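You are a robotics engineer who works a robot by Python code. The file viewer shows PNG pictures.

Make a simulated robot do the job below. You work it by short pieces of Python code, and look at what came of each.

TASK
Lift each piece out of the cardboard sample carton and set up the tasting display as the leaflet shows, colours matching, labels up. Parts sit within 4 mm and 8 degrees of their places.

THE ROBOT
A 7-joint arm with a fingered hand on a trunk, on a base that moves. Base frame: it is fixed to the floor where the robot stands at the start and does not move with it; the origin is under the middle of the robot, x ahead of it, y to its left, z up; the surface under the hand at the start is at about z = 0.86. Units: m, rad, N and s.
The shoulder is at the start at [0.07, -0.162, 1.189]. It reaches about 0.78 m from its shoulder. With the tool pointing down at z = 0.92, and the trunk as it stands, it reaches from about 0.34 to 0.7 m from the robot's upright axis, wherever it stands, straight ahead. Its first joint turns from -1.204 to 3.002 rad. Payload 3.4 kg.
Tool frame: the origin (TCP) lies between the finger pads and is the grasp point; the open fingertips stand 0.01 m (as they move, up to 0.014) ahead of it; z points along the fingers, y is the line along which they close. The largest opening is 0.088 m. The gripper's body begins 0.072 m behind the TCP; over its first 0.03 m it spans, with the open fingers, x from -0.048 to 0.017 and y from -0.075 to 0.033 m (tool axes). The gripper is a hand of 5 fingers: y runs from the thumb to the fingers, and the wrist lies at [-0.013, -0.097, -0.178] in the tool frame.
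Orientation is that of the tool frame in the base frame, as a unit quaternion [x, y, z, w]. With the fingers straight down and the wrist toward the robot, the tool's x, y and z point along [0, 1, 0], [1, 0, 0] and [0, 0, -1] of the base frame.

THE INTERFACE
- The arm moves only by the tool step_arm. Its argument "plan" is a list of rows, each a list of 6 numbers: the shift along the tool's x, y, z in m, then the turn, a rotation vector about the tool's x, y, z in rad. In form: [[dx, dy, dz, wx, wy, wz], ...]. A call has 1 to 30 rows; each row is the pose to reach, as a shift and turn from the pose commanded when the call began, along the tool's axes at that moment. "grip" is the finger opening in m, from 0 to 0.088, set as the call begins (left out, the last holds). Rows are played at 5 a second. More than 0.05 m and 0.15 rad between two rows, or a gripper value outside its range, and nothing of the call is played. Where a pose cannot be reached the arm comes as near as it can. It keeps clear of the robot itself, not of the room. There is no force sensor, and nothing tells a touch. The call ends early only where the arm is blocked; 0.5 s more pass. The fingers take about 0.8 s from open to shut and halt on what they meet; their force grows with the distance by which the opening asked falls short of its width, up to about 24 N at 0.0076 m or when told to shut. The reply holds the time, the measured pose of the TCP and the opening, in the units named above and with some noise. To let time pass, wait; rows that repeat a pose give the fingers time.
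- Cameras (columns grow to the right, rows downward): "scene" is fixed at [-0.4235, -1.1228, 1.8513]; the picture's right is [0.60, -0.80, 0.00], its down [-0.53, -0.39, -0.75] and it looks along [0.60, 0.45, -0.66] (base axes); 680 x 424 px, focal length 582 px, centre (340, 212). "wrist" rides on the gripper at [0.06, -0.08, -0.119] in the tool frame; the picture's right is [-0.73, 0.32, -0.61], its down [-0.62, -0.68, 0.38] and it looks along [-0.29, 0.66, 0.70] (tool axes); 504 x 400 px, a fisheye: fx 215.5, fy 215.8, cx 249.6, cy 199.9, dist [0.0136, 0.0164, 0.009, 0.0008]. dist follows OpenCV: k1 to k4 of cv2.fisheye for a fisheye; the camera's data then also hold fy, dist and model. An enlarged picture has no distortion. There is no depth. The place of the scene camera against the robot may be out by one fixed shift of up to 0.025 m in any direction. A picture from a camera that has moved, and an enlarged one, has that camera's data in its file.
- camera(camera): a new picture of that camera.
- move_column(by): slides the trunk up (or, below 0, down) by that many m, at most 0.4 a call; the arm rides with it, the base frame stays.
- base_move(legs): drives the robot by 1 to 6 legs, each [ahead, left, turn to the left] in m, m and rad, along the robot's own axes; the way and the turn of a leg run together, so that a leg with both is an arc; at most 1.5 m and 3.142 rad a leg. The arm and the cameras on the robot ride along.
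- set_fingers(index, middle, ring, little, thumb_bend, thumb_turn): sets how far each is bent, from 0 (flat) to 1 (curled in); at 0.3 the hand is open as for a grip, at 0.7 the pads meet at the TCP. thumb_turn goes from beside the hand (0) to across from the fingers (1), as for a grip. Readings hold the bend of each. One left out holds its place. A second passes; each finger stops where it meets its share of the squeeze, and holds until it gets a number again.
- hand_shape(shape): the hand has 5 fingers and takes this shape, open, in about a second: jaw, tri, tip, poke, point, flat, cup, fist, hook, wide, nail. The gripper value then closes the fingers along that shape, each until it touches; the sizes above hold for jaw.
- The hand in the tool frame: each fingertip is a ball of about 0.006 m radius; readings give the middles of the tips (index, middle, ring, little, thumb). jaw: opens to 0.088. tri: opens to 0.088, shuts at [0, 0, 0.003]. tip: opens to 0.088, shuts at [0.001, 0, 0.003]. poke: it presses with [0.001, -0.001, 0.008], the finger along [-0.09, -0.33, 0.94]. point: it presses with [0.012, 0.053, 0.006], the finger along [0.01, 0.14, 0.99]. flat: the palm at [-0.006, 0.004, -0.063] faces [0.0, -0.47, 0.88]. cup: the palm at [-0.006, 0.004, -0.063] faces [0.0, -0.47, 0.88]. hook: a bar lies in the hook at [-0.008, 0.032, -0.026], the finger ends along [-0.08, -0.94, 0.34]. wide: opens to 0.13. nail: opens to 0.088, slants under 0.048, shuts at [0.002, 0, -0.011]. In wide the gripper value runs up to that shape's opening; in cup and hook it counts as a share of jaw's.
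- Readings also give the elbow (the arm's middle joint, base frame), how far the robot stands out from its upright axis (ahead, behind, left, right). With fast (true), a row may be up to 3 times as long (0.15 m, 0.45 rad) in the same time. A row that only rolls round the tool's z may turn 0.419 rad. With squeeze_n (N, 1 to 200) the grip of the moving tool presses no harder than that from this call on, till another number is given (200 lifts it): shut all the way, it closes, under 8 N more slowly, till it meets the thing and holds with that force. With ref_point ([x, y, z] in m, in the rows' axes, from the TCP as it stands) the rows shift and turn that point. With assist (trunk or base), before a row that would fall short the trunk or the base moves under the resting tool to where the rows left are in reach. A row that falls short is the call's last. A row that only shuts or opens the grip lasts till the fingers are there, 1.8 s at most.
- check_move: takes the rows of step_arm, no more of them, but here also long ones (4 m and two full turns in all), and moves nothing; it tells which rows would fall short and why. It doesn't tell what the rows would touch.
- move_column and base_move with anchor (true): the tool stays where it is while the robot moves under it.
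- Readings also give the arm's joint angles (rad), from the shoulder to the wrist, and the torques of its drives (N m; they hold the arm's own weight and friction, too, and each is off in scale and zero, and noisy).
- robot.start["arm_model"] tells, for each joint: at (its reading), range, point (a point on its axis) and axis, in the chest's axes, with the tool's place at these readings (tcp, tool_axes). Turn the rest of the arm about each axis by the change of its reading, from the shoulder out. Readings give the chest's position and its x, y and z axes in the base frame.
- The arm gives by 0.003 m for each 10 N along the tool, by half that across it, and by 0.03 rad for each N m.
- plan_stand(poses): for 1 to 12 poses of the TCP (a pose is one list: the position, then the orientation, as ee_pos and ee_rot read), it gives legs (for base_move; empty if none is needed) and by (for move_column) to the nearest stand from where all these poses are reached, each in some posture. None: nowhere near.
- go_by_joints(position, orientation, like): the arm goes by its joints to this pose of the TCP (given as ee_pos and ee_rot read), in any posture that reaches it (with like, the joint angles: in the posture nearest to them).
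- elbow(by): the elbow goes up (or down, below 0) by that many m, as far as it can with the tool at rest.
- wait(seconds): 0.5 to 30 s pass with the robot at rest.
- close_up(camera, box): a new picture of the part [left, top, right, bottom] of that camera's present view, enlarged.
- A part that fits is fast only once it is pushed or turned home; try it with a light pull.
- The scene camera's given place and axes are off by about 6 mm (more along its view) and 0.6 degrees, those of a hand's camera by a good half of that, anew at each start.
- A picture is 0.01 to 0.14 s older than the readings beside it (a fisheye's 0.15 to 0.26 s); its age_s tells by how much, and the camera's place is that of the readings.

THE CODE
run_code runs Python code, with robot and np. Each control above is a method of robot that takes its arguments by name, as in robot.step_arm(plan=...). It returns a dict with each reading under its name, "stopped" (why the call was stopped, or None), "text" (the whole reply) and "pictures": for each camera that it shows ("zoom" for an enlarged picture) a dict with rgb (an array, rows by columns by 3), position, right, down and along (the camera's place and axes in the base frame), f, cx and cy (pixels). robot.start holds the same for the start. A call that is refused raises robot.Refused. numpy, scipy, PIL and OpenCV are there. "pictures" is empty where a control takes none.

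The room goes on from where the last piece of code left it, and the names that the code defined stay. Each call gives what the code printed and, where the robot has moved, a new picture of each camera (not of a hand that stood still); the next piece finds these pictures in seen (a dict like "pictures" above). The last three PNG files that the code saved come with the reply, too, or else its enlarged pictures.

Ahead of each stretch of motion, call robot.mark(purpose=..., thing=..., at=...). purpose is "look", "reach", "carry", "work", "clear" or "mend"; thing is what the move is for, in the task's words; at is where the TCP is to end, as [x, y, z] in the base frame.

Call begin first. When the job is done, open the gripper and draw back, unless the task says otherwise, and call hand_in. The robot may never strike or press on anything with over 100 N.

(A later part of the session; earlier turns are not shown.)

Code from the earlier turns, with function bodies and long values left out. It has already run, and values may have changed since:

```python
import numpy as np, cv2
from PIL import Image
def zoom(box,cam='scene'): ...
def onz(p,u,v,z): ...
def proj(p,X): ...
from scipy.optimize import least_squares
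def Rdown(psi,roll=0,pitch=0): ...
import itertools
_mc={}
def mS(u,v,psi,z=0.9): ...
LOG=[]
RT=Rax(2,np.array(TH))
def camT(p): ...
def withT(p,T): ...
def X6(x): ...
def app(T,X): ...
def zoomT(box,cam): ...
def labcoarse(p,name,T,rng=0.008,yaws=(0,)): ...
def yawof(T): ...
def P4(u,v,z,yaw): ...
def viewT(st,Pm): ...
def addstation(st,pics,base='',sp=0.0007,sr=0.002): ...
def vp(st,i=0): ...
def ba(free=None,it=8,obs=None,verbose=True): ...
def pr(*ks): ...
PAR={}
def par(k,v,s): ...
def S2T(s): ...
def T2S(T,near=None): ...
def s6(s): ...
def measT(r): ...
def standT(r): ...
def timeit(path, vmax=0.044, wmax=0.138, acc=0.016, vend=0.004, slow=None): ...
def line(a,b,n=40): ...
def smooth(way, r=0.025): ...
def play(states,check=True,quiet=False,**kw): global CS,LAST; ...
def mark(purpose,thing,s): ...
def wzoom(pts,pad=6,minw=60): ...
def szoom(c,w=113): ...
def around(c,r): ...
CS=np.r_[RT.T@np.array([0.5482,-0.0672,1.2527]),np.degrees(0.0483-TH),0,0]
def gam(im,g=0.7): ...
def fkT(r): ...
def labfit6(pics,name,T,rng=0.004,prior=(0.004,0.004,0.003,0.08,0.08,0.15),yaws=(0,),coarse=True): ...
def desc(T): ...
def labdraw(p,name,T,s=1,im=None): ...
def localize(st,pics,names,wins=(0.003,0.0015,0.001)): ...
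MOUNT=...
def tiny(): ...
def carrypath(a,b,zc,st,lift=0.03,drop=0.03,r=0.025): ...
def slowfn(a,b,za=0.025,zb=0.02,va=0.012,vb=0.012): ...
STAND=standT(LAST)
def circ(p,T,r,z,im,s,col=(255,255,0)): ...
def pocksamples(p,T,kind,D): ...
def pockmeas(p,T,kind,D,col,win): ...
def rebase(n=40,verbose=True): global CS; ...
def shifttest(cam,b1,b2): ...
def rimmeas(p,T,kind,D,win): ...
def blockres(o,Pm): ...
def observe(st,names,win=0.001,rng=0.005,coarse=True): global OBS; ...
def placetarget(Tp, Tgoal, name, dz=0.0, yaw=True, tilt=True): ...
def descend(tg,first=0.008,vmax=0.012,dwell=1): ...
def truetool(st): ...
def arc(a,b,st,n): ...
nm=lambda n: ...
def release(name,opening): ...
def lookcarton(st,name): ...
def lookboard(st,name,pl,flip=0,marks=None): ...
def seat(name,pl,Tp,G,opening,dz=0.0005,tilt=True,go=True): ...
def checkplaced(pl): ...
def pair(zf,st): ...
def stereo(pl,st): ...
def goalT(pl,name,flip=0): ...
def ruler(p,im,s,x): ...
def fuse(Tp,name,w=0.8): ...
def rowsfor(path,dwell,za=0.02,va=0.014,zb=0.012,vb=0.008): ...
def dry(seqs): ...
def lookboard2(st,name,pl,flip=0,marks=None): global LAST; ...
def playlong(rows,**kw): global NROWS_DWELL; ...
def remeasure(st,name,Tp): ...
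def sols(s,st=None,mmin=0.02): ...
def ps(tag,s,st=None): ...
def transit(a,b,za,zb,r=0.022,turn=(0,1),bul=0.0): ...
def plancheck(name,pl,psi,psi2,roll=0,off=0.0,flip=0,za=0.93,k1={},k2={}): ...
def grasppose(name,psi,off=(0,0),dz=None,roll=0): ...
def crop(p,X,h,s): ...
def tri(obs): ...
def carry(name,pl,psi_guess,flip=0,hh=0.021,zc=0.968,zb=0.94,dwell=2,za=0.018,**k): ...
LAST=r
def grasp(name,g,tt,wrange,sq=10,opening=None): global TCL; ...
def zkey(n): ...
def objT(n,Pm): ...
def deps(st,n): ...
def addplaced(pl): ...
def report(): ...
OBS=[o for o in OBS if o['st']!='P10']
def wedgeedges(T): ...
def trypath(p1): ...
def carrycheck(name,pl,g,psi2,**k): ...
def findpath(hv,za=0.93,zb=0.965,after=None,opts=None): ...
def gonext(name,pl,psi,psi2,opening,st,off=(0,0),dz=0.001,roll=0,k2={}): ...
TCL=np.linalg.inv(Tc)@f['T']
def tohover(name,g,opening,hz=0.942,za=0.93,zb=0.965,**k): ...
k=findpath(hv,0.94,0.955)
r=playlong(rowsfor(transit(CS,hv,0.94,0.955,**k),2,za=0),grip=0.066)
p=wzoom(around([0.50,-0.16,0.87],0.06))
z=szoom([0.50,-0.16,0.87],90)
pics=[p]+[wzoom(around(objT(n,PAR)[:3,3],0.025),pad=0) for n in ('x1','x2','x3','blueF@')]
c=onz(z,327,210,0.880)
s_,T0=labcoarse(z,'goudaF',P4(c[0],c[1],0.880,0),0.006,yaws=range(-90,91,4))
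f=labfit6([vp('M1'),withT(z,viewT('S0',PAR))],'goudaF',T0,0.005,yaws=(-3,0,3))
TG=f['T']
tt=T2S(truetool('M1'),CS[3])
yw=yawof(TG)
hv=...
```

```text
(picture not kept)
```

```python
par('goudaF#',[TG[0,3],TG[1,3],np.radians(yw)],[0.01,0.01,0.1])
g=np.r_[app(TG,np.array([-0.001,0,0]))[:2],TG[2,3]-0.0015,yw+90,0,0]; g[:4]-=(tt-CS)[:4]
hv=g.copy(); hv[2]=0.93; mark('mend',nm('goudaF'),g)
path=smooth([CS,hv,g],0.012); rows=timeit(path,slow=slowfn(path[0],path[-1],0,0.02,1,0.012),vend=0.002)
r=play(rows,grip=0.044); print(r['fingertips'])
r=play([CS],grip=0.0,squeeze_n=12,quiet=True); print('grip',r['gripper_width'],[r['fingertips'][i] for i in(0,1,4)],r['bend'])
def inhand(name,T0=None,rng=0.005):
    global TCL
    p=wzoom(around(measT(LAST)[:3,3],0.036)); Tc=camT(p)@X6(PAR['he']); p=withT(p,Tc)
    f=labfit6([p],name,Tc@TCL if T0 is None else T0,rng,yaws=(-3,0,3)); TCL=np.linalg.inv(Tc)@f['T']; Tt=Tc@np.linalg.inv(MOUNT@X6(PAR['he']))
    print(desc(f['T']),'score %.2f'%f['score'],'in hand',np.round((np.linalg.inv(Tt)@f['T'])[:3,3]*1000,1),'w',LAST['gripper_width']); return p,f
p,f=inhand('goudaF',TG)
up_=CS.copy(); up_[2]+=0.03
r=play(timeit(line(CS,up_),vmax=0.011,acc=0.008)); print([r['fingertips'][i] for i in(0,1,4)],r['bend'])
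p,f=inhand('goudaF')
Image.fromarray(gam(np.hstack([szoom(CS[:3],60)['rgb'][:,60:620],labdraw(p,'goudaF',f['T'])[40:464]]),0.7)).save('a.png')
```

```text
t 244.4 rows 10 stopped None cmd [  0.4911  -0.1698   0.8774 127.9872   0.       0.    ] err mm/deg [-0.2  0.9 -1.6 -0.2  0.1 -0.2] w 0.0438 chest z 1.2706
[[0.0074, 0.0281, 0.0037], [-0.0067, 0.0278, 0.0039], [-0.0206, -0.0054, -0.047], [-0.0303, -0.007, -0.0521], [-0.0003, -0.0285, 0.0029]]
grip 0.0236 [[0.0089, 0.0168, 0.0028], [-0.0066, 0.0188, 0.0036], [0.0005, -0.0203, 0.0018]] [0.6, 0.59, 0.98, 0.99, 0.58, 1.0]
pos [ 491.4 -170.2  879.7] yaw 39.0 tilt(u,v) [ 0.  -0.1] score 0.58 in hand [-0.5 -0.3 -2.9] w 0.0236
t 247.1 rows 4 stopped None cmd [  0.4911  -0.1698   0.9074 127.9872   0.       0.    ] err mm/deg [-0.8  0.7 -1.5 -0.2  0.1 -0.2] w 0.0235 chest z 1.2706
[[0.0067, 0.0167, 0.0029], [-0.0084, 0.018, 0.0026], [0.0005, -0.0203, 0.0018]] [0.6, 0.6, 1.0, 1.0, 0.58, 1.0]
pos [ 490.5 -169.9  910.1] yaw 38.6 tilt(u,v) [-0.2 -0.2] score 0.57 in hand [-0.5 -0.6 -3. ] w 0.0235
at 247 s; pictures: scene, wrist, a.png
```

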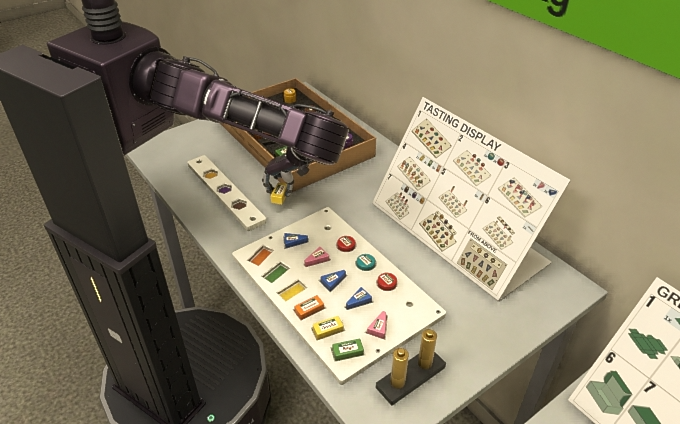

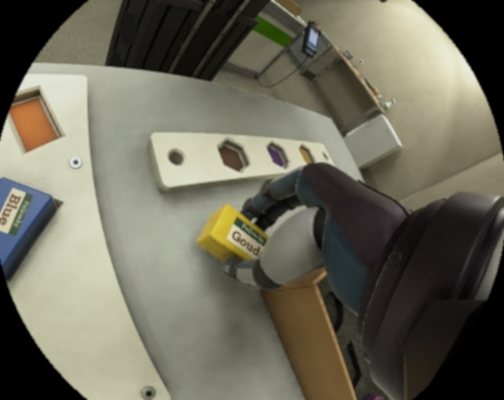

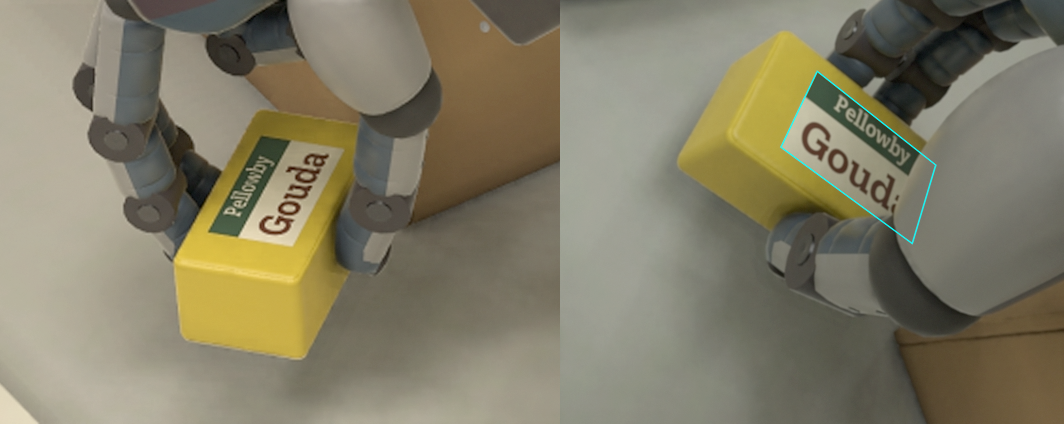

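```python
Tl=S2T(CS)@MOUNT@X6(PAR['he'])@TCL
h=placetarget(Tl,goalT('b3','goudaF'),'goudaF',dz=0.022,tilt=False); h[4:]=0; e=h.copy(); e[2]-=0.02; print(h)
mark('mend',nm('goudaF'),e)
r=playlong(rowsfor(transit(CS,h,0.935,0.93),2,za=0)); print(r['joint angles'])
assert r['gripper_width']>0.018
Tp,G=lookboard2('P16','goudaF','b3')
```

```text
[ 0.35049167 -0.43944338  0.90495532 93.7453087   0.          0.        ]
t 250.9 rows 14 stopped None cmd [ 0.3505 -0.4394  0.905  93.7453  0.      0.    ] err mm/deg [-0.7 -0.5  0.   0.2  0.1 -0.1] w 0.0001 chest z 1.2705
[1.267, 2.162, -2.288, 1.681, 2.445, -0.995, -2.457]
Traceback (most recent call last):
  File "code90", line 6, in <module>
    assert r['gripper_width']>0.018
           ^^^^^^^^^^^^^^^^^^^^^^^^
AssertionError
at 251 s; pictures: scene, wrist
```

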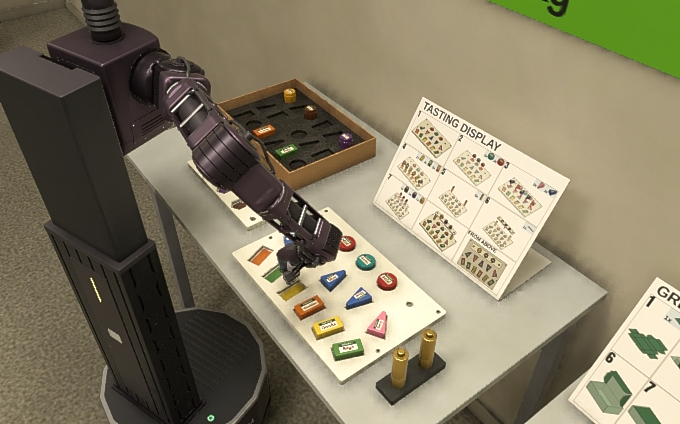

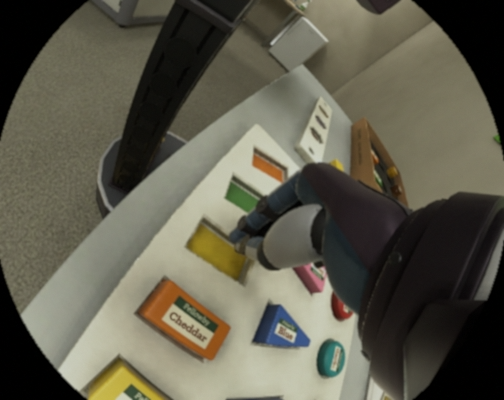

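```python
for L in LOG[-9:]: print(L['time_s'],np.round(RT.T@np.array(L['ee_pos']),3),L['joint angles'],L['gripper_width'],np.round(RT.T@np.array(L['elbow']),2),L['bend'])
print(LAST['text'])
c=zoom([305,135,365,195],'wrist'); z=zoom([225,170,335,240])
Image.fromarray(gam(np.hstack([z['rgb'],c['rgb'][40:464]]),0.75)).save('a.png')
```

```text
228.8 [0.608 0.228 0.941] [1.234, 0.298, -1.593, 1.459, 1.274, -0.771, -0.014] 0.0668 [ 0.58 -0.12  1.17] [0.4, 0.4, 0.95, 0.96, 0.39, 0.99]
231.4 [0.608 0.227 0.902] [1.161, 0.278, -1.606, 1.37, 1.274, -0.709, -0.101] 0.04 [ 0.57 -0.12  1.15] [0.52, 0.51, 0.95, 0.96, 0.5, 1.0]
232.5 [0.609 0.228 0.902] [1.161, 0.276, -1.606, 1.368, 1.274, -0.71, -0.101] 0.027 [ 0.57 -0.12  1.15] [0.59, 0.59, 0.97, 0.97, 0.56, 1.0]
238.7 [ 0.35  -0.438  0.907] [1.377, 2.22, -2.276, 1.691, 2.307, -1.077, -2.374] 0.0002 [ 0.22 -0.46  1.28] [0.71, 0.72, 1.0, 1.0, 0.7, 1.0]
241.8 [ 0.499 -0.174  0.956] [1.061, 1.681, -1.712, 2.314, 1.7, -0.557, -0.894] 0.0668 [ 0.39 -0.46  1.27] [0.4, 0.4, 0.95, 0.96, 0.4, 0.99]
244.4 [ 0.491 -0.169  0.876] [0.949, 1.367, -1.719, 2.011, 1.885, -0.812, -1.607] 0.0438 [ 0.46 -0.41  1.21] [0.5, 0.5, 0.95, 0.96, 0.51, 1.0]
245.9 [ 0.491 -0.169  0.876] [0.949, 1.367, -1.717, 2.011, 1.885, -0.812, -1.607] 0.0236 [ 0.45 -0.42  1.21] [0.6, 0.59, 0.98, 0.99, 0.58, 1.0]
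247.1 [ 0.49  -0.169  0.906] [0.991, 1.426, -1.677, 2.094, 1.883, -0.874, -1.548] 0.0235 [ 0.45 -0.42  1.23] [0.6, 0.6, 1.0, 1.0, 0.58, 1.0]
250.9 [ 0.35  -0.44   0.905] [1.267, 2.162, -2.288, 1.681, 2.445, -0.995, -2.457] 0.0001 [ 0.23 -0.46  1.3 ] [0.71, 0.71, 1.0, 1.0, 0.7, 1.0]
time_s: 250.9
ee_pos: [0.2077, -0.5223, 0.905]
ee_rot: [0.112, 0.994, 0.001, -0.001]
gripper_width: 0.0001
shape: tri
bend: [0.71, 0.71, 1.0, 1.0, 0.7, 1.0]
fingertips: [[0.0054, 0.0021, 0.0033], [-0.0082, 0.0016, 0.0032], [-0.0209, -0.0034, -0.0549], [-0.0309, -0.004, -0.0587], [-0.0011, -0.0017, 0.0008]]
joint angles: [1.267, 2.162, -2.288, 1.681, 2.445, -0.995, -2.457]
joint torques: [-3.86, 2.17, 3.23, 1.48, 0.17, -0.48, 0.0]
elbow: [0.0865, -0.5112, 1.2995]
joints allow a turn about the tool's z of: [1.396, -4.014]
trunk travel left (down, up): [-0.755, 0.185]
robot x, y, heading: [0.1515, -0.0806, 0.05]
stands out: [0.261, 0.261, 0.261, 0.6]
chest position: [0.1502, -0.0812, 1.2705]
chest axes: [[0.9988, 0.0483, 0.0011], [-0.0483, 0.9988, 0.0026], [-0.001, -0.0026, 1.0]]
at 251 s; pictures: a.png
```

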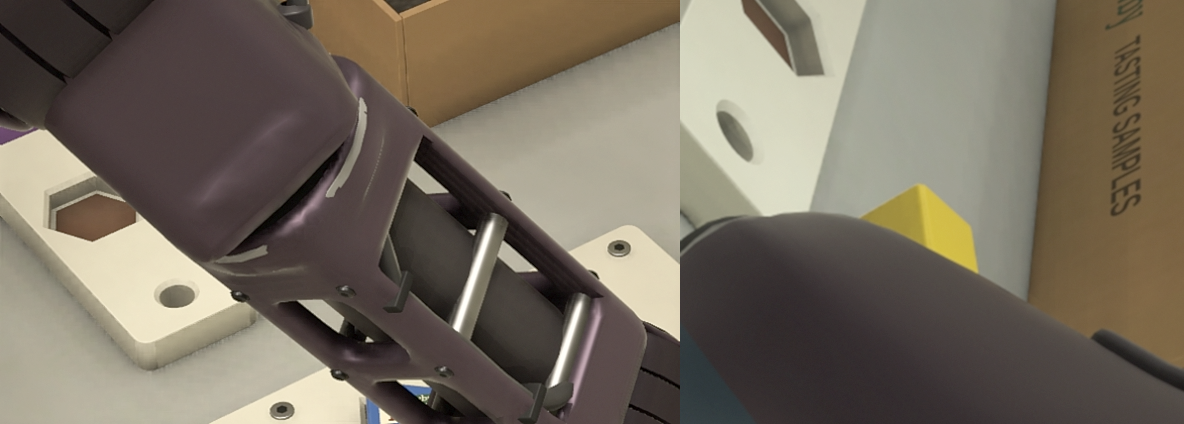

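```python
hv=np.array([0.485,-0.20,0.945,85,0,0]); k=findpath(hv,0.935,0.945)
mark('mend',nm('goudaF'),[0.475,-0.19,0.88])
r=playlong(rowsfor(transit(CS,hv,0.935,0.945,**k),2,za=0),grip=0.07); print(r['joint angles'])
p=wzoom(around([0.475,-0.19,0.87],0.06)); z=szoom([0.475,-0.19,0.87],90)
Image.fromarray(gam(np.hstack([z['rgb'],p['rgb'][40:464]]),0.8)).save('a.png')
```

```text
t 254.3 rows 13 stopped None cmd [ 0.485 -0.2    0.945 85.     0.     0.   ] err mm/deg [-0.5 -0.5  0.1  0.  -0.3 -0.1] w 0.069 chest z 1.2691
[0.719, 1.772, -1.524, 2.328, 1.752, -0.38, -0.974]
at 254 s; pictures: scene, wrist, a.png
```

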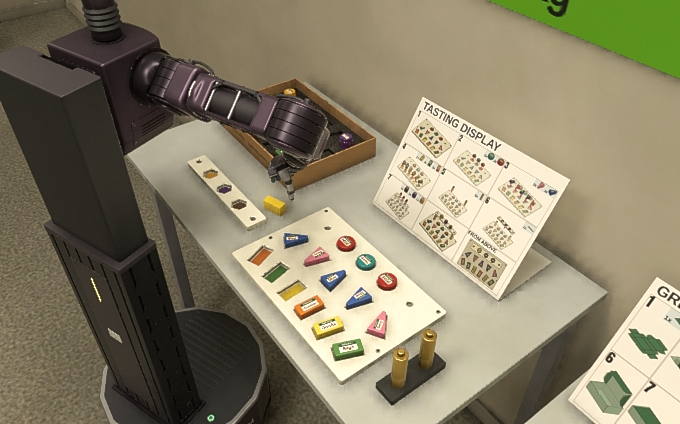

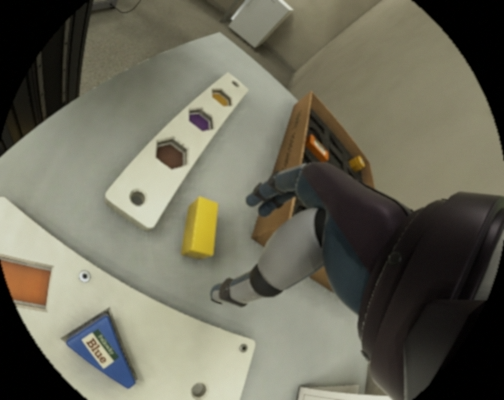

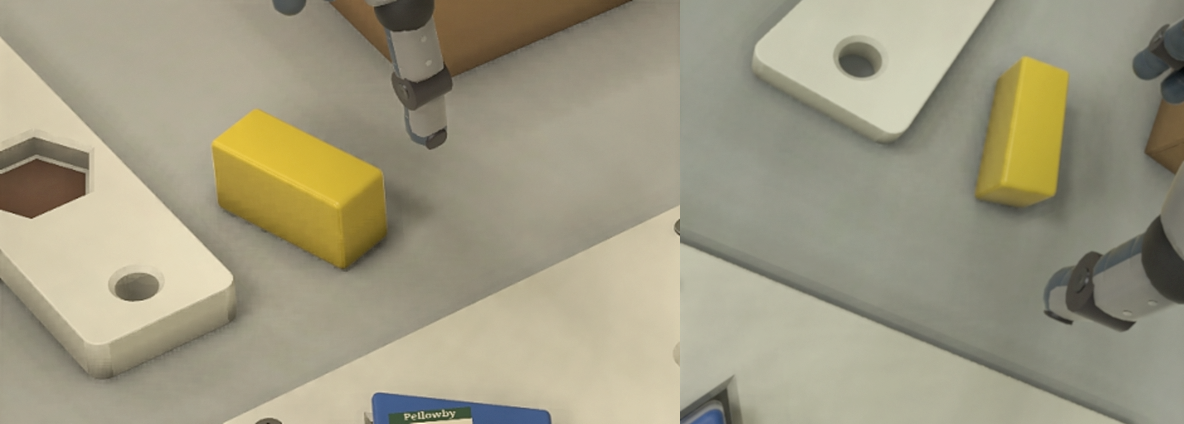

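```python
pics=[p]+[wzoom(around(objT(n,PAR)[:3,3],0.025),pad=0) for n in ('x2','x3','blueF@')]
addstation('M2',pics,sp=0.0015)
for win in (0.003,0.0015,0.001):
    observe('M2',['x2','x3','blueF@'],win); ba(free=['st_M2'],it=3,obs=[o for o in OBS if o['st']=='M2'],verbose=win==0.001)
pw=vp('M2'); ZT=PAR['board'][2]-0.016; print('table',ZT)
tt=T2S(truetool('M2'),CS[3]); print(np.round(tt-CS,4))
def boxpts(x):
    u,v,yw,h,w=x; T=P4(u,v,ZT,np.degrees(yw)); L=0.028
    return lambda a,b,c: app(T,np.array([a*L,b*(w/2-0.0005),c*h]))
# a: +1 far(left) end; b: +1 side facing the robot
cl=[(z,(255,109),(1,-1,1)),(z,(385,170),(-1,-1,1)),(z,(343,209),(-1,1,1)),(z,(213,143),(1,1,1)),(z,(219,205),(1,1,0)),(z,(346,268),(-1,1,0)),(z,(387,235),(-1,-1,0)),
(pw,(1024-680,57+40),(1,1,1)),(pw,(1068-680,70+40),(1,-1,1)),(pw,(1056-680,196+40),(-1,-1,1)),(pw,(977-680,197+40),(-1,1,0))]
s=least_squares(lambda x:np.concatenate([proj(p_,boxpts(x)(*k))-uv for p_,uv,k in cl]),[0.47,-0.17,1.9,0.029,0.024],x_scale=[1e-3,1e-3,0.02,1e-3,1e-3]); print(s.x,np.degrees(s.x[2]),np.round(s.fun,1))
BX=s.x
def toolat(c,psi,roll,dz=0.009):
    R=Rdown(np.radians(psi),np.radians(roll)); return np.r_[np.array(c)-dz*R[:,2]+0.001*R[:,0],psi,roll,0]
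yw=np.degrees(BX[2]); cB=np.array([BX[0],BX[1],ZT+0.0145])
g1=toolat(cB+[0,0,0.003],yw,18); print(g1,S2T(g1)[:3,2])
```

```text
M2 5 med 0.08 mm [ 1.4  0.2 -0.7 -0.4 -1.3  2.1]
table 0.855982330846719
[ 0.0007 -0.0012  0.0008 -0.0538 -0.3459  0.0289]
[ 0.47115997 -0.17433853  1.88724748  0.02767953  0.02313123] 108.1313152675171 [ 0.5  0.7 -1.8  0.9 -2.1 -3.  -0.2  0.7  0.8  0.9  0.5  0.5  1.1 -1.8 -0.1  0.4 -0.2  2.6 -0.4 -1.6 -0.   1. ]
[  0.47289919  -0.17376901   0.88235086 108.13131527  18.           0.        ] [-0.293673   -0.09616482 -0.95105652]
at 254 s; pictures: 932_zoom.png, 934_zoom.png, 936_zoom.png
```

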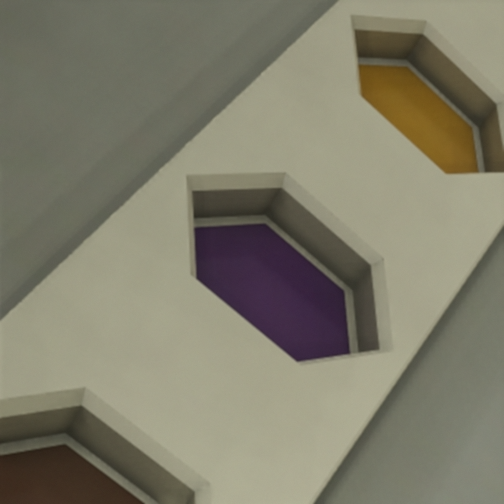

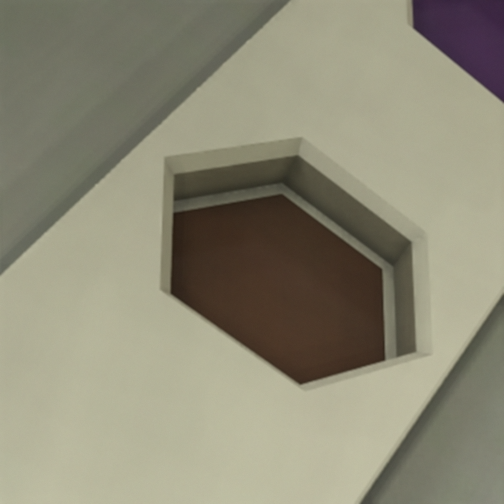

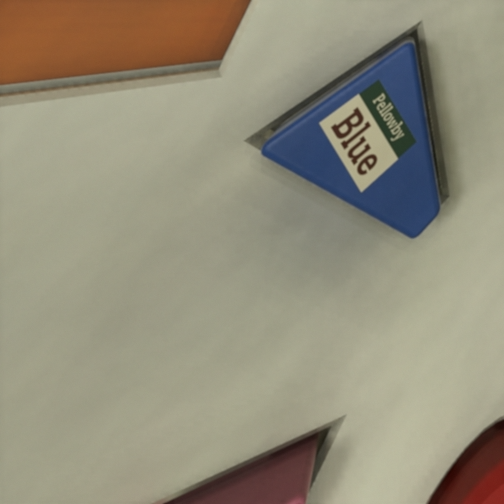

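```python
corr_=(tt-CS)[:3]
def st_c(c,psi,roll,rel):  # rel: contact point relative to bar centre, along tool -z and x as fixed at the pick
    R=Rdown(np.radians(psi),np.radians(roll)); s=toolat(np.array(c)+R@rel,psi,roll); s[:3]-=corr_; return s
cB=np.array([BX[0],BX[1],ZT+0.0142]); rel=Rdown(np.radians(yw),np.radians(18)).T@np.array([0,0,0.003])
g1=st_c(cB,yw,18,rel)
pre=g1.copy(); pre[2]+=0.04
pA=smooth([CS,pre,g1],0.015)
cS=np.array([0.488,-0.168,ZT+0.0142*np.sin(np.radians(20))+0.012*np.cos(np.radians(20))+0.001])
way=smooth([np.r_[cB,yw,18,0],np.r_[cB+[0,0,0.025],yw,18,0],np.r_[cS+[0,0,0.025],yw,-52,0],np.r_[cS,yw,-52,0]],0.012)
pC=np.array([st_c(w[:3],w[3],w[4],rel) for w in way])
c2=np.array([0.483,-0.1695,ZT+0.024]); g2=np.r_[c2+[0,0,0.001],yw,0,0]
pE=line(pC[-1],g2)
G=goalT('b3','goudaF'); h=np.r_[G[:2,3],0.908,4.5,0,0]
print(pC[-1],dry([(pA,4),(pC,12),(pE,6)]))
for k in (dict(),dict(turn=(0.3,1)),dict(turn=(0.5,1))):
    p2=transit(g2,h,0.935,0.93,**k); print(k,dry([(pA,2),(pC,6),(pE,3),(p2,17),(line(h,h-[0,0,0.021,0,0,0]),1)])[:150])
tiny()
```

```text
[  0.47725499  -0.17008194   0.87806827 108.13131527 -52.           0.        ] would fall short: row 13 (row 13: joint 3 at its end (1 is at the shoulder); short by 0.0 m and 0.07 rad; another posture of the arm reaches the last pose; with assist the robot looks for a place from
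{} would fall short: row 7, 10, 11 (row 7: joint 3 at its end (1 is at the shoulder); short by 0.002 m and 0.192 rad; another posture of the arm reaches 
{'turn': (0.3, 1)} would fall short: row 7, 10, 11 (row 7: joint 3 at its end (1 is at the shoulder); short by 0.002 m and 0.192 rad; another posture of the arm reaches 
{'turn': (0.5, 1)} would fall short: row 7, 10, 11 (row 7: joint 3 at its end (1 is at the shoulder); short by 0.002 m and 0.192 rad; another posture of the arm reaches
at 254 s; pictures: scene, wrist, t.png
```

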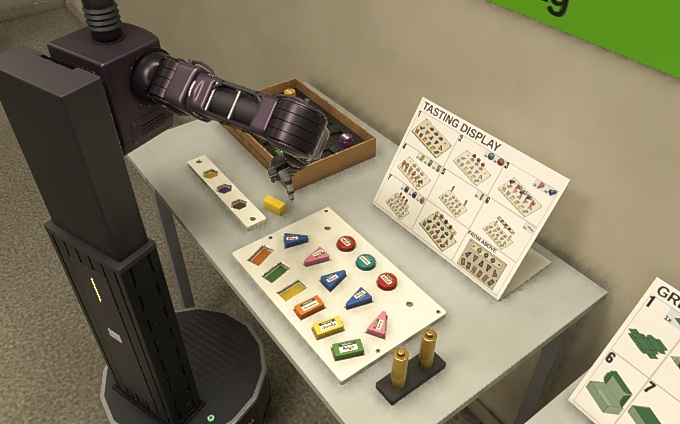

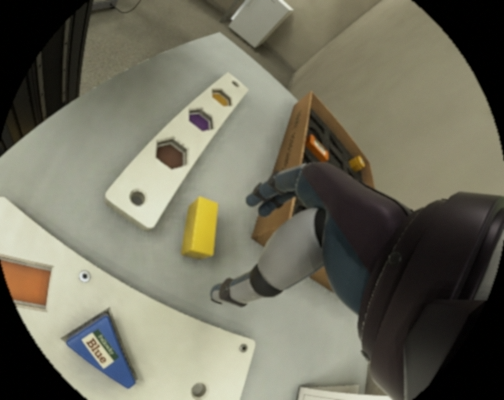

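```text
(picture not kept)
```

```python
def turnover(cxy,psi2,rollend):
    res=np.radians(90-(18-rollend)); cS=np.r_[cxy,ZT+0.0142*np.sin(res)+0.012*np.cos(res)+0.001]
    way=smooth([np.r_[cB,yw,18,0],np.r_[cB+[0,0,0.025],yw,18,0],np.r_[cS+[0,0,0.025],psi2,rollend,0],np.r_[cS,psi2,rollend,0]],0.012)
    pC=np.array([st_c(w[:3],w[3],w[4],rel) for w in way])
    sh=0.0142*(1-np.cos(res))+0.012*np.sin(res); hd=np.radians(psi2+90)
    c2=np.r_[cS[:2]+sh*np.array([np.cos(hd),np.sin(hd)]),ZT+0.024]; g2=np.r_[c2+[0,0,0.001],psi2,0,0]
    return pC,g2
for cxy,psi2,re in [((0.488,-0.168),108,-46),((0.488,-0.168),95,-52),((0.488,-0.168),120,-52),((0.49,-0.14),100,-50),((0.49,-0.10),95,-50),((0.49,-0.06),90,-50),((0.5,-0.19),80,-50)]:
    pC,g2=turnover(np.array(cxy),psi2,re); print(cxy,psi2,re,dry([(pA,3),(pC,16),(line(pC[-1],g2),10)])[:120])
for s_ in (pC[0],): ps('',s_)
pC,g2=turnover(np.array((0.488,-0.168)),108,-52)
for i in (len(pC)//2,int(len(pC)*0.7),-1): ps('',pC[i])
tiny()
```

```text
(0.488, -0.168) 108 -46 would fall short: row 16 (row 16: joint 3 at its end (1 is at the shoulder); short by 0.001 m and 0.07 rad; another post
(0.488, -0.168) 95 -52 every row is in reach
(0.488, -0.168) 120 -52 would fall short: row 16, 17, 18, 19, 20, 21, 22 (row 16: joint 3, 7 at its end (1 is at the shoulder); short by 0.002 m
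(0.49, -0.14) 100 -50 every row is in reach
(0.49, -0.1) 95 -50 every row is in reach
(0.49, -0.06) 90 -50 every row is in reach
(0.5, -0.19) 80 -50 every row is in reach
 [  0.472  -0.173   0.881 108.131  18.   ]
     0 -180 -171 0.18 [-0.1   1.17 -0.43  1.96  1.72 -1.23 -1.13] [ 0.39 -0.42  1.14]
     0 141 177 0.55 [ 1.03  1.36 -1.83  1.96  2.02 -0.83 -1.27] [ 0.46 -0.41  1.22]
     1 -180 -171 0.18 [-0.1   1.17 -0.43  1.96 -1.42  1.23  2.01] [ 0.39 -0.42  1.14]
     1 33 45 0.09 [ 1.56 -0.01  2.47  1.96  1.45  1.28 -0.14] [ 0.58 -0.07  1.24]
     1 141 177 0.55 [ 1.03  1.36 -1.83  1.96 -1.12  0.83  1.87] [ 0.46 -0.41  1.22]
 [  0.474  -0.172   0.907 108.065 -17.09 ]
     0 -180 -153 0.2 [-0.88  0.99  0.32  2.32  1.43 -0.91 -1.43] [ 0.27 -0.44  1.14]
     0 132 132 0.03 [ 2.7   1.44  2.53  2.32  1.43 -0.1  -1.2 ] [ 0.42 -0.44  1.28]
     0 159 177 0.2 [-0.93  1.07  0.31  2.32  1.44 -0.81 -1.41] [ 0.29 -0.45  1.16]
     1 -180 -153 0.2 [-0.88  0.99  0.32  2.32 -1.72  0.91  1.72] [ 0.27 -0.44  1.14]
     1 132 132 0.03 [ 2.7   1.44  2.53  2.32 -1.71  0.1   1.95] [ 0.42 -0.44  1.28]
     1 159 177 0.2 [-0.93  1.07  0.31  2.32 -1.7   0.81  1.73] [ 0.29 -0.45  1.16]
     2 93 144 0.2 [-0.95  1.98 -0.3   2.32 -1.49 -0.25  1.82] [ 0.49 -0.39  1.31]
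     3 93 123 0.2 [-0.95  1.98 -0.3   2.32  1.66  0.25 -1.32] [ 0.49 -0.39  1.31]
     3 129 144 0.2 [-0.6   1.73 -0.48  2.32 -1.82  0.05  2.07] [ 0.43 -0.44  1.29]
 [  0.475  -0.171   0.905 108.036 -32.844]
     0 -180 -144 0.18 [-0.97  0.74  0.39  2.33  1.41 -0.82 -1.79] [ 0.2  -0.42  1.12]
     0 117 119 0.15 [ 2.82  1.47  2.24  2.33 -1.38 -0.24  1.3 ] [ 0.41 -0.45  1.27]
     0 165 177 0.14 [-1.01  0.82  0.37  2.33  1.42 -0.72 -1.76] [ 0.22 -0.43  1.14]
     1 -180 -144 0.18 [-0.97  0.74  0.39  2.33 -1.73  0.82  1.36] [ 0.2  -0.42  1.12]
     1 117 119 0.15 [ 2.82  1.47  2.24  2.33  1.76  0.24 -1.84] [ 0.41 -0.45  1.27]
     1 165 177 0.14 [-1.01  0.82  0.37  2.33 -1.72  0.72  1.38] [ 0.22 -0.43  1.14]
     2 99 132 0.18 [-0.95  1.82 -0.4   2.33 -1.42 -0.44  1.4 ] [ 0.45 -0.42  1.29]
     3 99 132 0.18 [-0.95  1.82 -0.4   2.33  1.72  0.44 -1.74] [ 0.45 -0.42  1.29]
 [  0.477  -0.17    0.878 108.    -52.   ]
     0 -180 -138 0.33 [-0.82  0.21  0.52  2.16  1.54 -1.06 -2.51] [ 0.12 -0.3   1.05]
     0 99 138 0.35 [ 0.37  1.49 -1.8   2.16 -1.73 -0.63  1.27] [ 0.4  -0.44  1.22]
     0 153 177 0.17 [-0.99  0.56  0.31  2.16  1.74 -0.62 -2.55] [ 0.16 -0.39  1.1 ]
     1 -180 -138 0.33 [-0.82  0.21  0.52  2.16 -1.6   1.06  0.63] [ 0.12 -0.3   1.05]
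     1 99 177 0.35 [ 0.37  1.49 -1.8   2.16  1.41  0.63 -1.87] [ 0.4  -0.44  1.22]
     2 111 111 0.24 [ 2.58  1.68  2.32  2.16 -1.79 -0.54  1.31] [ 0.38 -0.45  1.21]
     3 111 111 0.24 [ 2.58  1.68  2.32  2.16  1.35  0.54 -1.83] [ 0.38 -0.45  1.21]
at 254 s; pictures: scene, wrist, t.png
```

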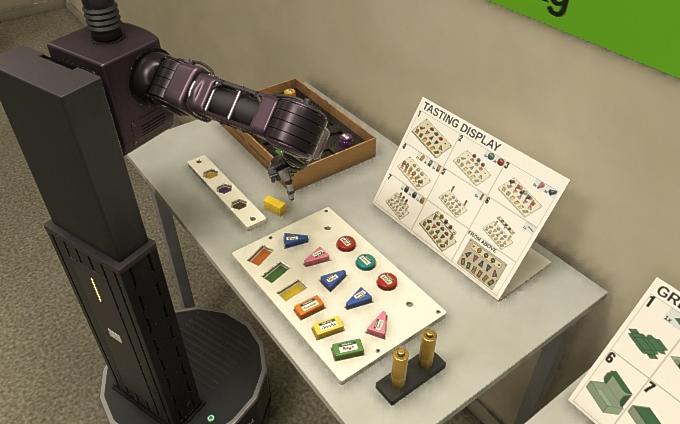

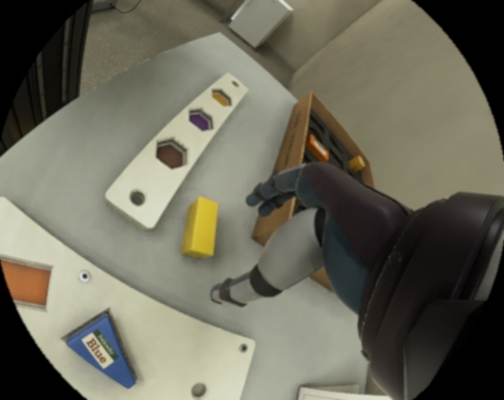

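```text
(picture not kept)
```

```python
pC,g2=turnover(np.array((0.488,-0.168)),90,-52); c=dry([(pA,3),(pC,16),(line(pC[-1],g2),10)]); print(c); assert c.startswith('every')
mark('mend',nm('goudaF'),g1)
rows=timeit(pA,slow=slowfn(pA[0],pA[-1],0,0.025,1,0.012),vend=0.002)
r=play(rows); print(r['fingertips'])
r=play([CS],grip=0.0,squeeze_n=10,quiet=True); print('grip',r['gripper_width'],[r['fingertips'][i] for i in(0,1,4)],r['bend'])
p=wzoom(around(cB,0.04)); z=szoom(cB,70)
Image.fromarray(gam(np.hstack([z['rgb'][:,60:620],p['rgb'][40:464]]),0.8)).save('a.png')
```

```text
every row is in reach
t 256.6 rows 9 stopped None cmd [  0.4722  -0.1726   0.8812 108.1313  18.       0.    ] err mm/deg [-0.2 -0.7  0.3 -0.1 -0.1 -0.3] w 0.069 chest z 1.2691
[[0.008, 0.0406, 0.0024], [-0.0071, 0.0411, 0.0028], [-0.0214, -0.0062, -0.0467], [-0.0298, -0.0083, -0.0517], [0.0003, -0.0419, 0.0026]]
grip 0.0526 [[0.0075, 0.0329, 0.0041], [-0.0068, 0.0319, 0.0031], [-0.0004, -0.0332, 0.0025]] [0.46, 0.46, 0.98, 0.99, 0.47, 0.99]
at 258 s; pictures: scene, wrist, a.png
```

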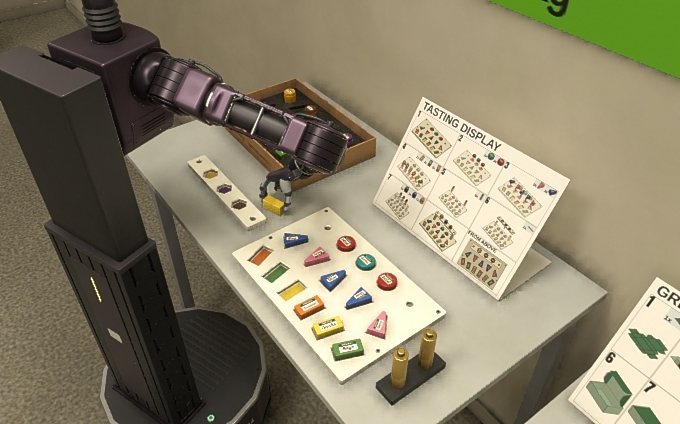

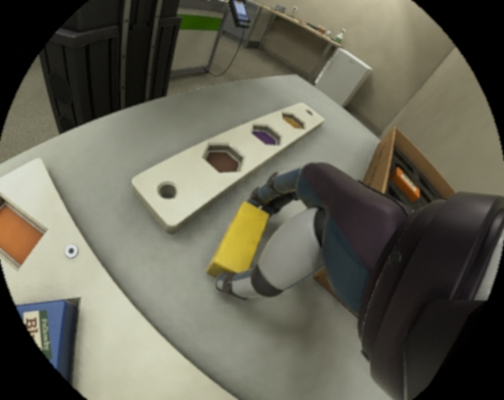

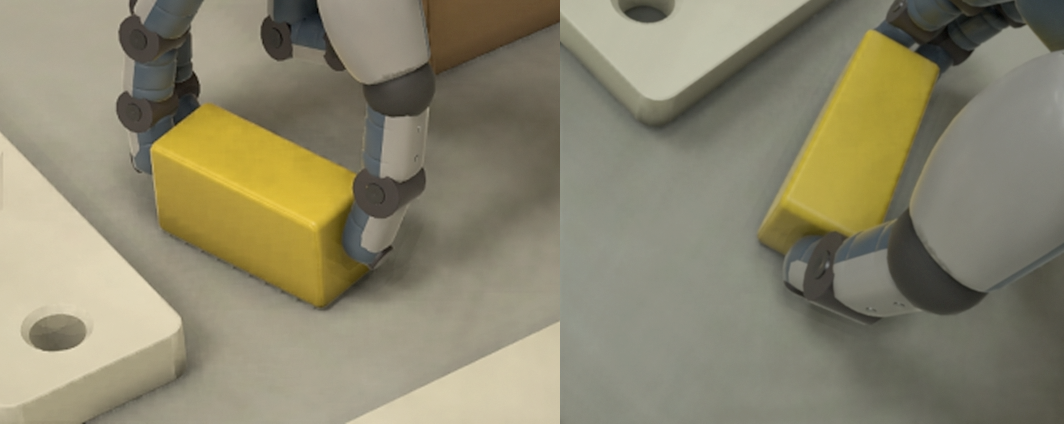

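```python
rows=timeit(pC,vmax=0.028,wmax=0.088,acc=0.008,slow=slowfn(pC[0],pC[-1],0.012,0.012,0.009,0.007),vend=0.002); print(len(rows))
mark('mend',nm('goudaF'),pC[-1])
r=play(rows); print(r['joint angles'],r['fingertips'])
p=wzoom(around(pC[-1][:3],0.04)); z=szoom(pC[-1][:3],80)
Image.fromarray(gam(np.hstack([z['rgb'][:,60:620],p['rgb'][40:464]]),0.8)).save('a.png')
```

```text
21
t 262.9 rows 21 stopped None cmd [  0.4767  -0.1668   0.8781  90.     -52.       0.    ] err mm/deg [-1.   1.4  0.5 -0.1 -0.1 -0.3] w 0.0519 chest z 1.2692
[0.595, 1.356, -2.162, 2.276, -1.307, -1.025, 0.976] [[0.008, 0.0321, 0.0027], [-0.006, 0.0321, 0.0035], [-0.0211, -0.0042, -0.0548], [-0.0308, -0.0038, -0.0598], [-0.0004, -0.0332, 0.0027]]
at 263 s; pictures: scene, wrist, a.png
```

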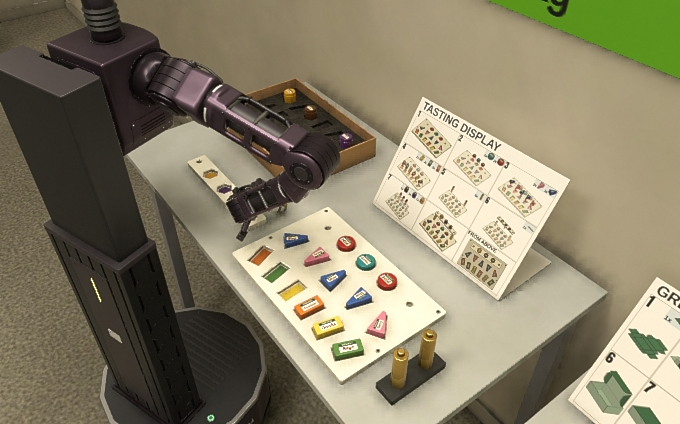

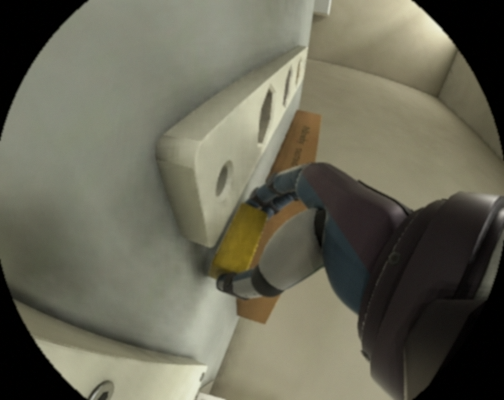

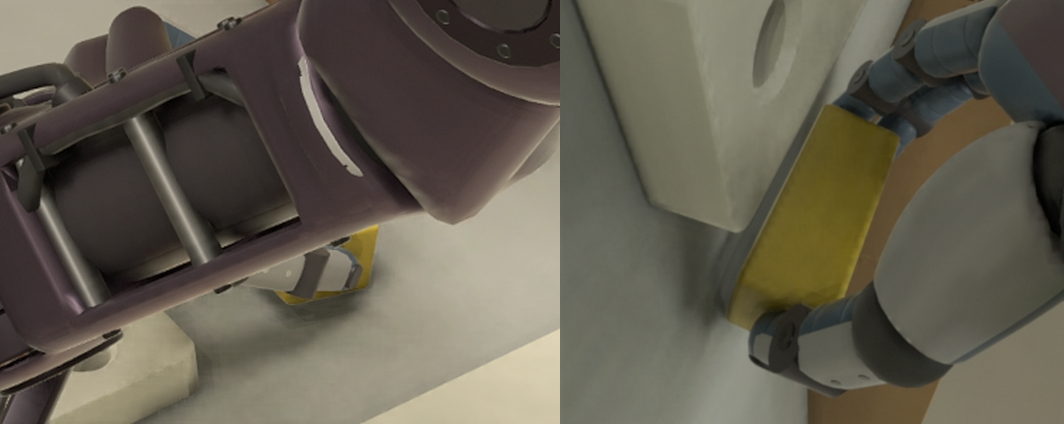

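```python
r=play([CS],grip=0.078,quiet=True); print(r['gripper_width'])
hv=g2.copy(); hv[2]+=0.022
mid=(CS+hv)/2; mid[2]+=0.004
pE=smooth([CS,mid,hv],0.02); rows=timeit(pE,vmax=0.04,wmax=0.125,acc=0.012,vend=0.002); rows=np.vstack([rows,rows[-1:],rows[-1:]])
r=play(rows); print(r['joint angles'])
p=wzoom(around(g2[:3],0.04)); z=szoom(g2[:3],80)
Image.fromarray(gam(np.hstack([z['rgb'][:,60:620],p['rgb'][40:464]]),0.8)).save('a.png')
```

```text
0.0792
t 267.1 rows 13 stopped None cmd [ 0.483 -0.168  0.903 90.     0.     0.   ] err mm/deg [-0.1  1.5 -0.3 -0.1 -0.2 -0.4] w 0.0791 chest z 1.2691
[0.778, 1.578, -1.644, 2.26, 1.503, -0.37, -0.805]
at 267 s; pictures: scene, wrist, a.png
```

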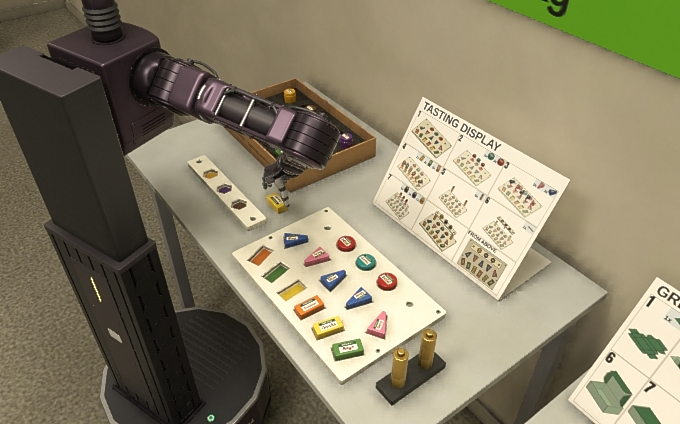

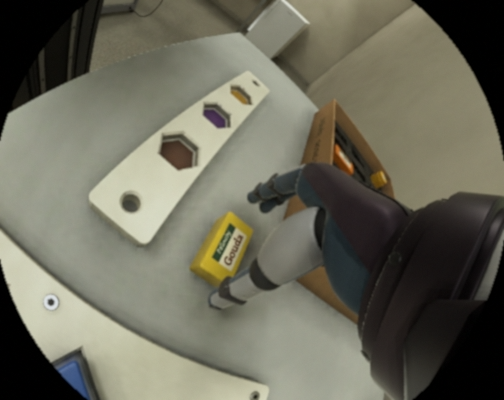

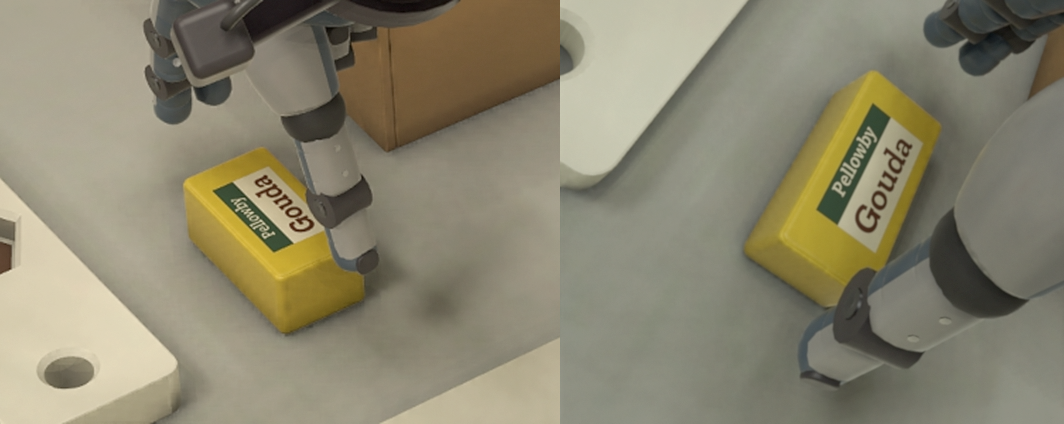

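```python
Tc=camT(p)@X6(PAR['he']); pp=withT(p,Tc)
f=labfit6([pp],'goudaF',P4(g2[0],g2[1],ZT+0.024,90),0.008,yaws=(-6,-3,0,3,6)); print(desc(f['T']),f['score']); TG=f['T']
Tt=Tc@np.linalg.inv(MOUNT@X6(PAR['he'])); dd=Tt[:3,3]-S2T(CS)[:3,3]; print(dd)
g=np.r_[app(TG,np.array([-0.0005,0.001,0]))[:2],TG[2,3]+0.0,yawof(TG),0,0]; g[:3]-=dd
G=goalT('b3','goudaF'); h=np.r_[G[:2,3],0.908,4.5,0,0]
for k in (dict(),dict(turn=(0.3,1)),dict(turn=(0.5,1)),dict(turn=(0.2,1),bul=0.04)):
    p2=transit(g,h,0.94,0.935,**k); print(k,len(rowsfor(p2,2)),dry([(line(CS,g),1),(p2,26),(line(h,h-[0,0,0.021,0,0,0]),2)])[:150])
ps('b3',h-[0,0,0.021,0,0,0]); tiny()
```

```text
pos [ 482.7 -166.5  879.4] yaw 89.2 tilt(u,v) [-0.2 -0.3] 0.6571314
[ 0.00027711 -0.0001253   0.00032437]
{} 19 every row is in reach
{'turn': (0.3, 1)} 21 every row is in reach
{'turn': (0.5, 1)} 22 would fall short: row 25, 26, 27 (row 25: joint 2, 5 at its end (1 is at the shoulder); short by 0.006 m and 0.035 rad; another posture of the arm rea
{'turn': (0.2, 1), 'bul': 0.04} 20 would fall short: row 26, 27 (row 26: joint 2, 5 at its end (1 is at the shoulder); short by 0.009 m and 0.035 rad; another posture of the arm reaches
b3 [ 0.351 -0.44   0.887  4.5    0.   ]
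     0 -174 -144 0.23 [-0.9   0.01  1.28  1.97  1.35 -1.19 -0.9 ] [ 0.08 -0.27  1.07]
     1 -174 -144 0.23 [-0.9   0.01  1.28  1.97 -1.79  1.19  2.24] [ 0.08 -0.27  1.07]
     1 42 51 0.19 [ 2.75  1.42  1.42  1.97  1.81  1.23 -0.12] [ 0.39 -0.45  1.29]
     2 63 72 0.04 [ 0.6   1.86 -2.49  1.97 -1.45 -0.95  2.96] [ 0.33 -0.46  1.32]
     2 119 126 0.06 [ 1.38  2.51 -2.51  1.97 -2.74 -0.12 -2.46] [ 0.13 -0.43  1.29]
     3 45 72 0.31 [ 0.25  1.77 -2.26  1.97  1.75  1.09 -0.15] [ 0.36 -0.46  1.3 ]
     3 119 129 0.06 [ 1.38  2.51 -2.51  1.97  0.4   0.12  0.68] [ 0.13 -0.43  1.29]
at 267 s; pictures: scene, wrist, t.png
```

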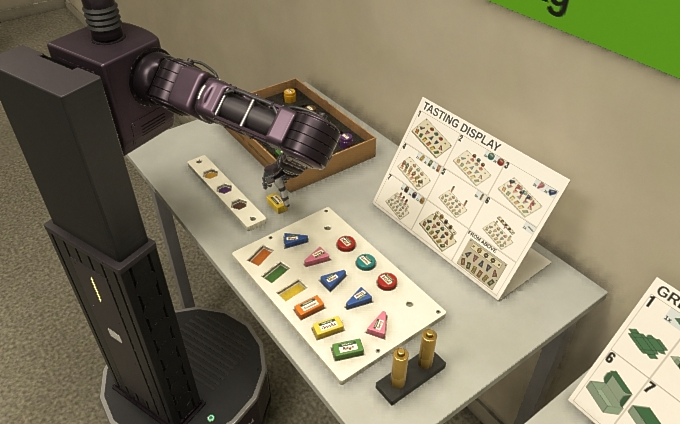

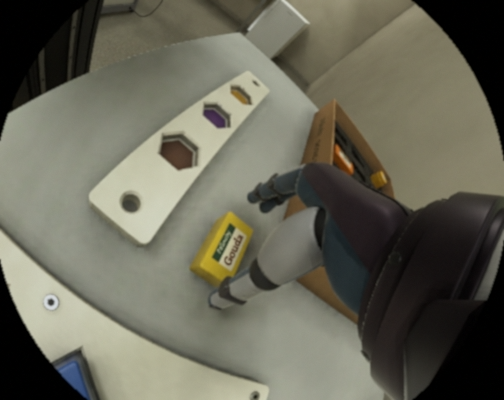

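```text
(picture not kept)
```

```python
ST=np.array(list(itertools.product(np.arange(-0.06,0.2,0.02),np.arange(-0.3,0.06,0.025),np.radians(np.arange(-20,51,10)),np.arange(1.17,1.40,0.03)))); _mc.clear()
ok=(np.hypot(ST[:,0]-0.31,ST[:,1]-0.27)>0.33)
mb=np.min([mS(0.483,-0.167,89,0.88),mS(0.351,-0.44,4.5,0.887),mS(0.609,0.102,0),mS(0.607,-0.021,0),mS(0.351,-0.373,13.4,0.887),mS(0.351,-0.307,22.5,0.887)],0)
mp=np.min([np.max([np.minimum(mS(u,v,p,0.95),mS(0.531,v2,p2,0.955)) for p in (-90,-60,-30,0) for p2 in (-60,-30,0,30,60)],0) for u,v,v2 in [(0.463,-0.748,-0.62),(0.385,-0.748,-0.322)]],0)
msh=np.minimum(mS(0.40,-0.035,0,0.872),mS(0.531,-0.473,0,0.97))
mj=np.min([np.minimum(mS(u,v,30,0.915),mS(0.531,v2,30,0.99)) for u,v,v2 in [(0.776,0.221,-0.394),(0.766,-0.087,-0.473),(0.771,0.0995,-0.552)]],0)
nz=8
def best(name,L,n=3):
    Z_=np.array([np.where(ok,m,-1).reshape(-1,nz).max(1) for m in L]); tot=Z_.min(0)
    for i in np.argsort(-tot)[:n]: print(name,np.round(ST[i*nz]*[1,1,57.3,1],3)[:3],np.round(Z_[:,i],2),[round(float(ST[i*nz+m.reshape(-1,nz)[i].argmax(),3]),2) for m in L])
best('bars',[mb]); best('bars+posts',[mb,mp]); best('bars+posts+shelf',[mb,mp,msh],5); best('posts+shelf',[mp,msh]); best('posts+shelf+jars',[mp,msh,mj]); best('jars',[mj])
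```

```text
bars [ 0.02   0.05  10.001] [0.47] [1.38]
bars [ 0.02   0.025 10.001] [0.45] [1.38]
bars [0.02 0.05 0.  ] [0.44] [1.32]
bars+posts [ 0.08  -0.05  10.001] [0.35 0.37] [1.38, 1.26]
bars+posts [ 0.04  -0.075 20.001] [0.35 0.33] [1.38, 1.29]
bars+posts [ 0.06  -0.075 20.001] [0.33 0.36] [1.38, 1.29]
bars+posts+shelf [ 0.06  -0.05  30.002] [0.31 0.21 0.18] [1.38, 1.2, 1.38]
bars+posts+shelf [ 0.08  -0.05  10.001] [0.35 0.37 0.18] [1.38, 1.26, 1.38]
bars+posts+shelf [ 0.08  -0.05  30.002] [0.29 0.24 0.18] [1.38, 1.2, 1.38]
bars+posts+shelf [ 0.08  -0.025 20.001] [0.32 0.21 0.18] [1.38, 1.2, 1.38]
bars+posts+shelf [ 0.08  -0.025 10.001] [0.37 0.29 0.18] [1.38, 1.2, 1.38]
posts+shelf [-0.06  -0.175 10.001] [0.53 0.28] [1.26, 1.38]
posts+shelf [-0.06  -0.125  0.   ] [0.28 0.29] [1.2, 1.38]
posts+shelf [-0.06  -0.2   10.001] [0.59 0.28] [1.29, 1.38]
posts+shelf+jars [ 0.14  -0.025 20.001] [0.21 0.15 0.17] [1.2, 1.38, 1.26]
posts+shelf+jars [ 0.16  -0.025 20.001] [0.18 0.15 0.17] [1.32, 1.38, 1.26]
posts+shelf+jars [ 0.16  -0.05  20.001] [0.23 0.15 0.15] [1.35, 1.38, 1.23]
jars [ 0.16  -0.025 20.001] [0.17] [1.26]
jars [ 0.14  -0.025 20.001] [0.17] [1.26]
jars [ 0.16  -0.05  20.001] [0.15] [1.23]
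at 267 s; pictures: none, as the robot has not moved
```

```python
ST0=standT(LAST); print(ST0)
def vchk(du,dv,dz,jobs):
    global STAND
    keep=STAND; STAND=(ST0[0]+du,ST0[1]+dv,ST0[2],ST0[3]+dz); sh=np.array([du,dv,dz,0,0,0]); cur=g+sh; S=[(line(CS,g),1)]
    for (tg,za,zb,n) in jobs:
        tg=s6(tg); hv=tg.copy(); hv[2]+=0.022; p_=transit(cur,hv,za,zb); S+=[(p_-sh,n),(np.array(line(hv,tg))-sh,1)]; cur=tg
    STAND=keep; return dry(S)[:140]
b3=(0.351,-0.44,0.887,4.5); b2=(0.351,-0.373,0.887,13.4); b1=(0.351,-0.307,0.887,22.5); sF=(0.607,-0.021,0.904,0); cF=(0.609,0.102,0.904,0)
for du,dv,dz in [(0,0,0.1),(-0.09,-0.01,0.09),(-0.09,-0.01,0.04),(-0.12,-0.01,0.06),(-0.12,0.02,0.08)]:
    print(du,dv,dz,'|',vchk(du,dv,dz,[(b3,0.94,0.935,7),(sF,0.93,0.965,9),(b2,0.968,0.94,9)]),'|',vchk(du,dv,dz,[(b3,0.94,0.935,7),(cF,0.93,0.965,9),(b1,0.968,0.94,9)]))
tiny()
```

```text
(np.float64(0.16901803517944478), np.float64(-0.032537113948227905), np.float64(19.568554260671657), np.float64(1.2691))
0 0 0.1 | would fall short: row 14, 15, 16, 17, 18, 19, 20, 21, 22, 23 (row 14: joint 1, 5 at its end (1 is at the shoulder); short by 0.007 m and 0.0 | would fall short: row 14, 15, 16, 17, 18, 19, 20, 21, 22, 23, 24, 25 (row 14: joint 1, 5 at its end (1 is at the shoulder); short by 0.084 m
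-0.09 -0.01 0.09 | every row is in reach | every row is in reach
-0.09 -0.01 0.04 | would fall short: row 29 (row 29: joint 3 at its end (1 is at the shoulder); short by 0.021 m and 0.0 rad; another posture of the arm reache | every row is in reach
-0.12 -0.01 0.06 | would fall short: row 15, 16, 17, 18, 19, 20, 21, 22, 23 (row 15: joint 1, 2, 5 at its end (1 is at the shoulder); short by 0.067 m and 0.01 | would fall short: row 14, 15, 16, 17, 18, 19, 20, 21, 22, 23, 24, 25 (row 14: joint 1, 2, 5 at its end (1 is at the shoulder); short by 0.06
-0.12 0.02 0.08 | every row is in reach | every row is in reach
at 267 s; pictures: scene, wrist, t.png
```

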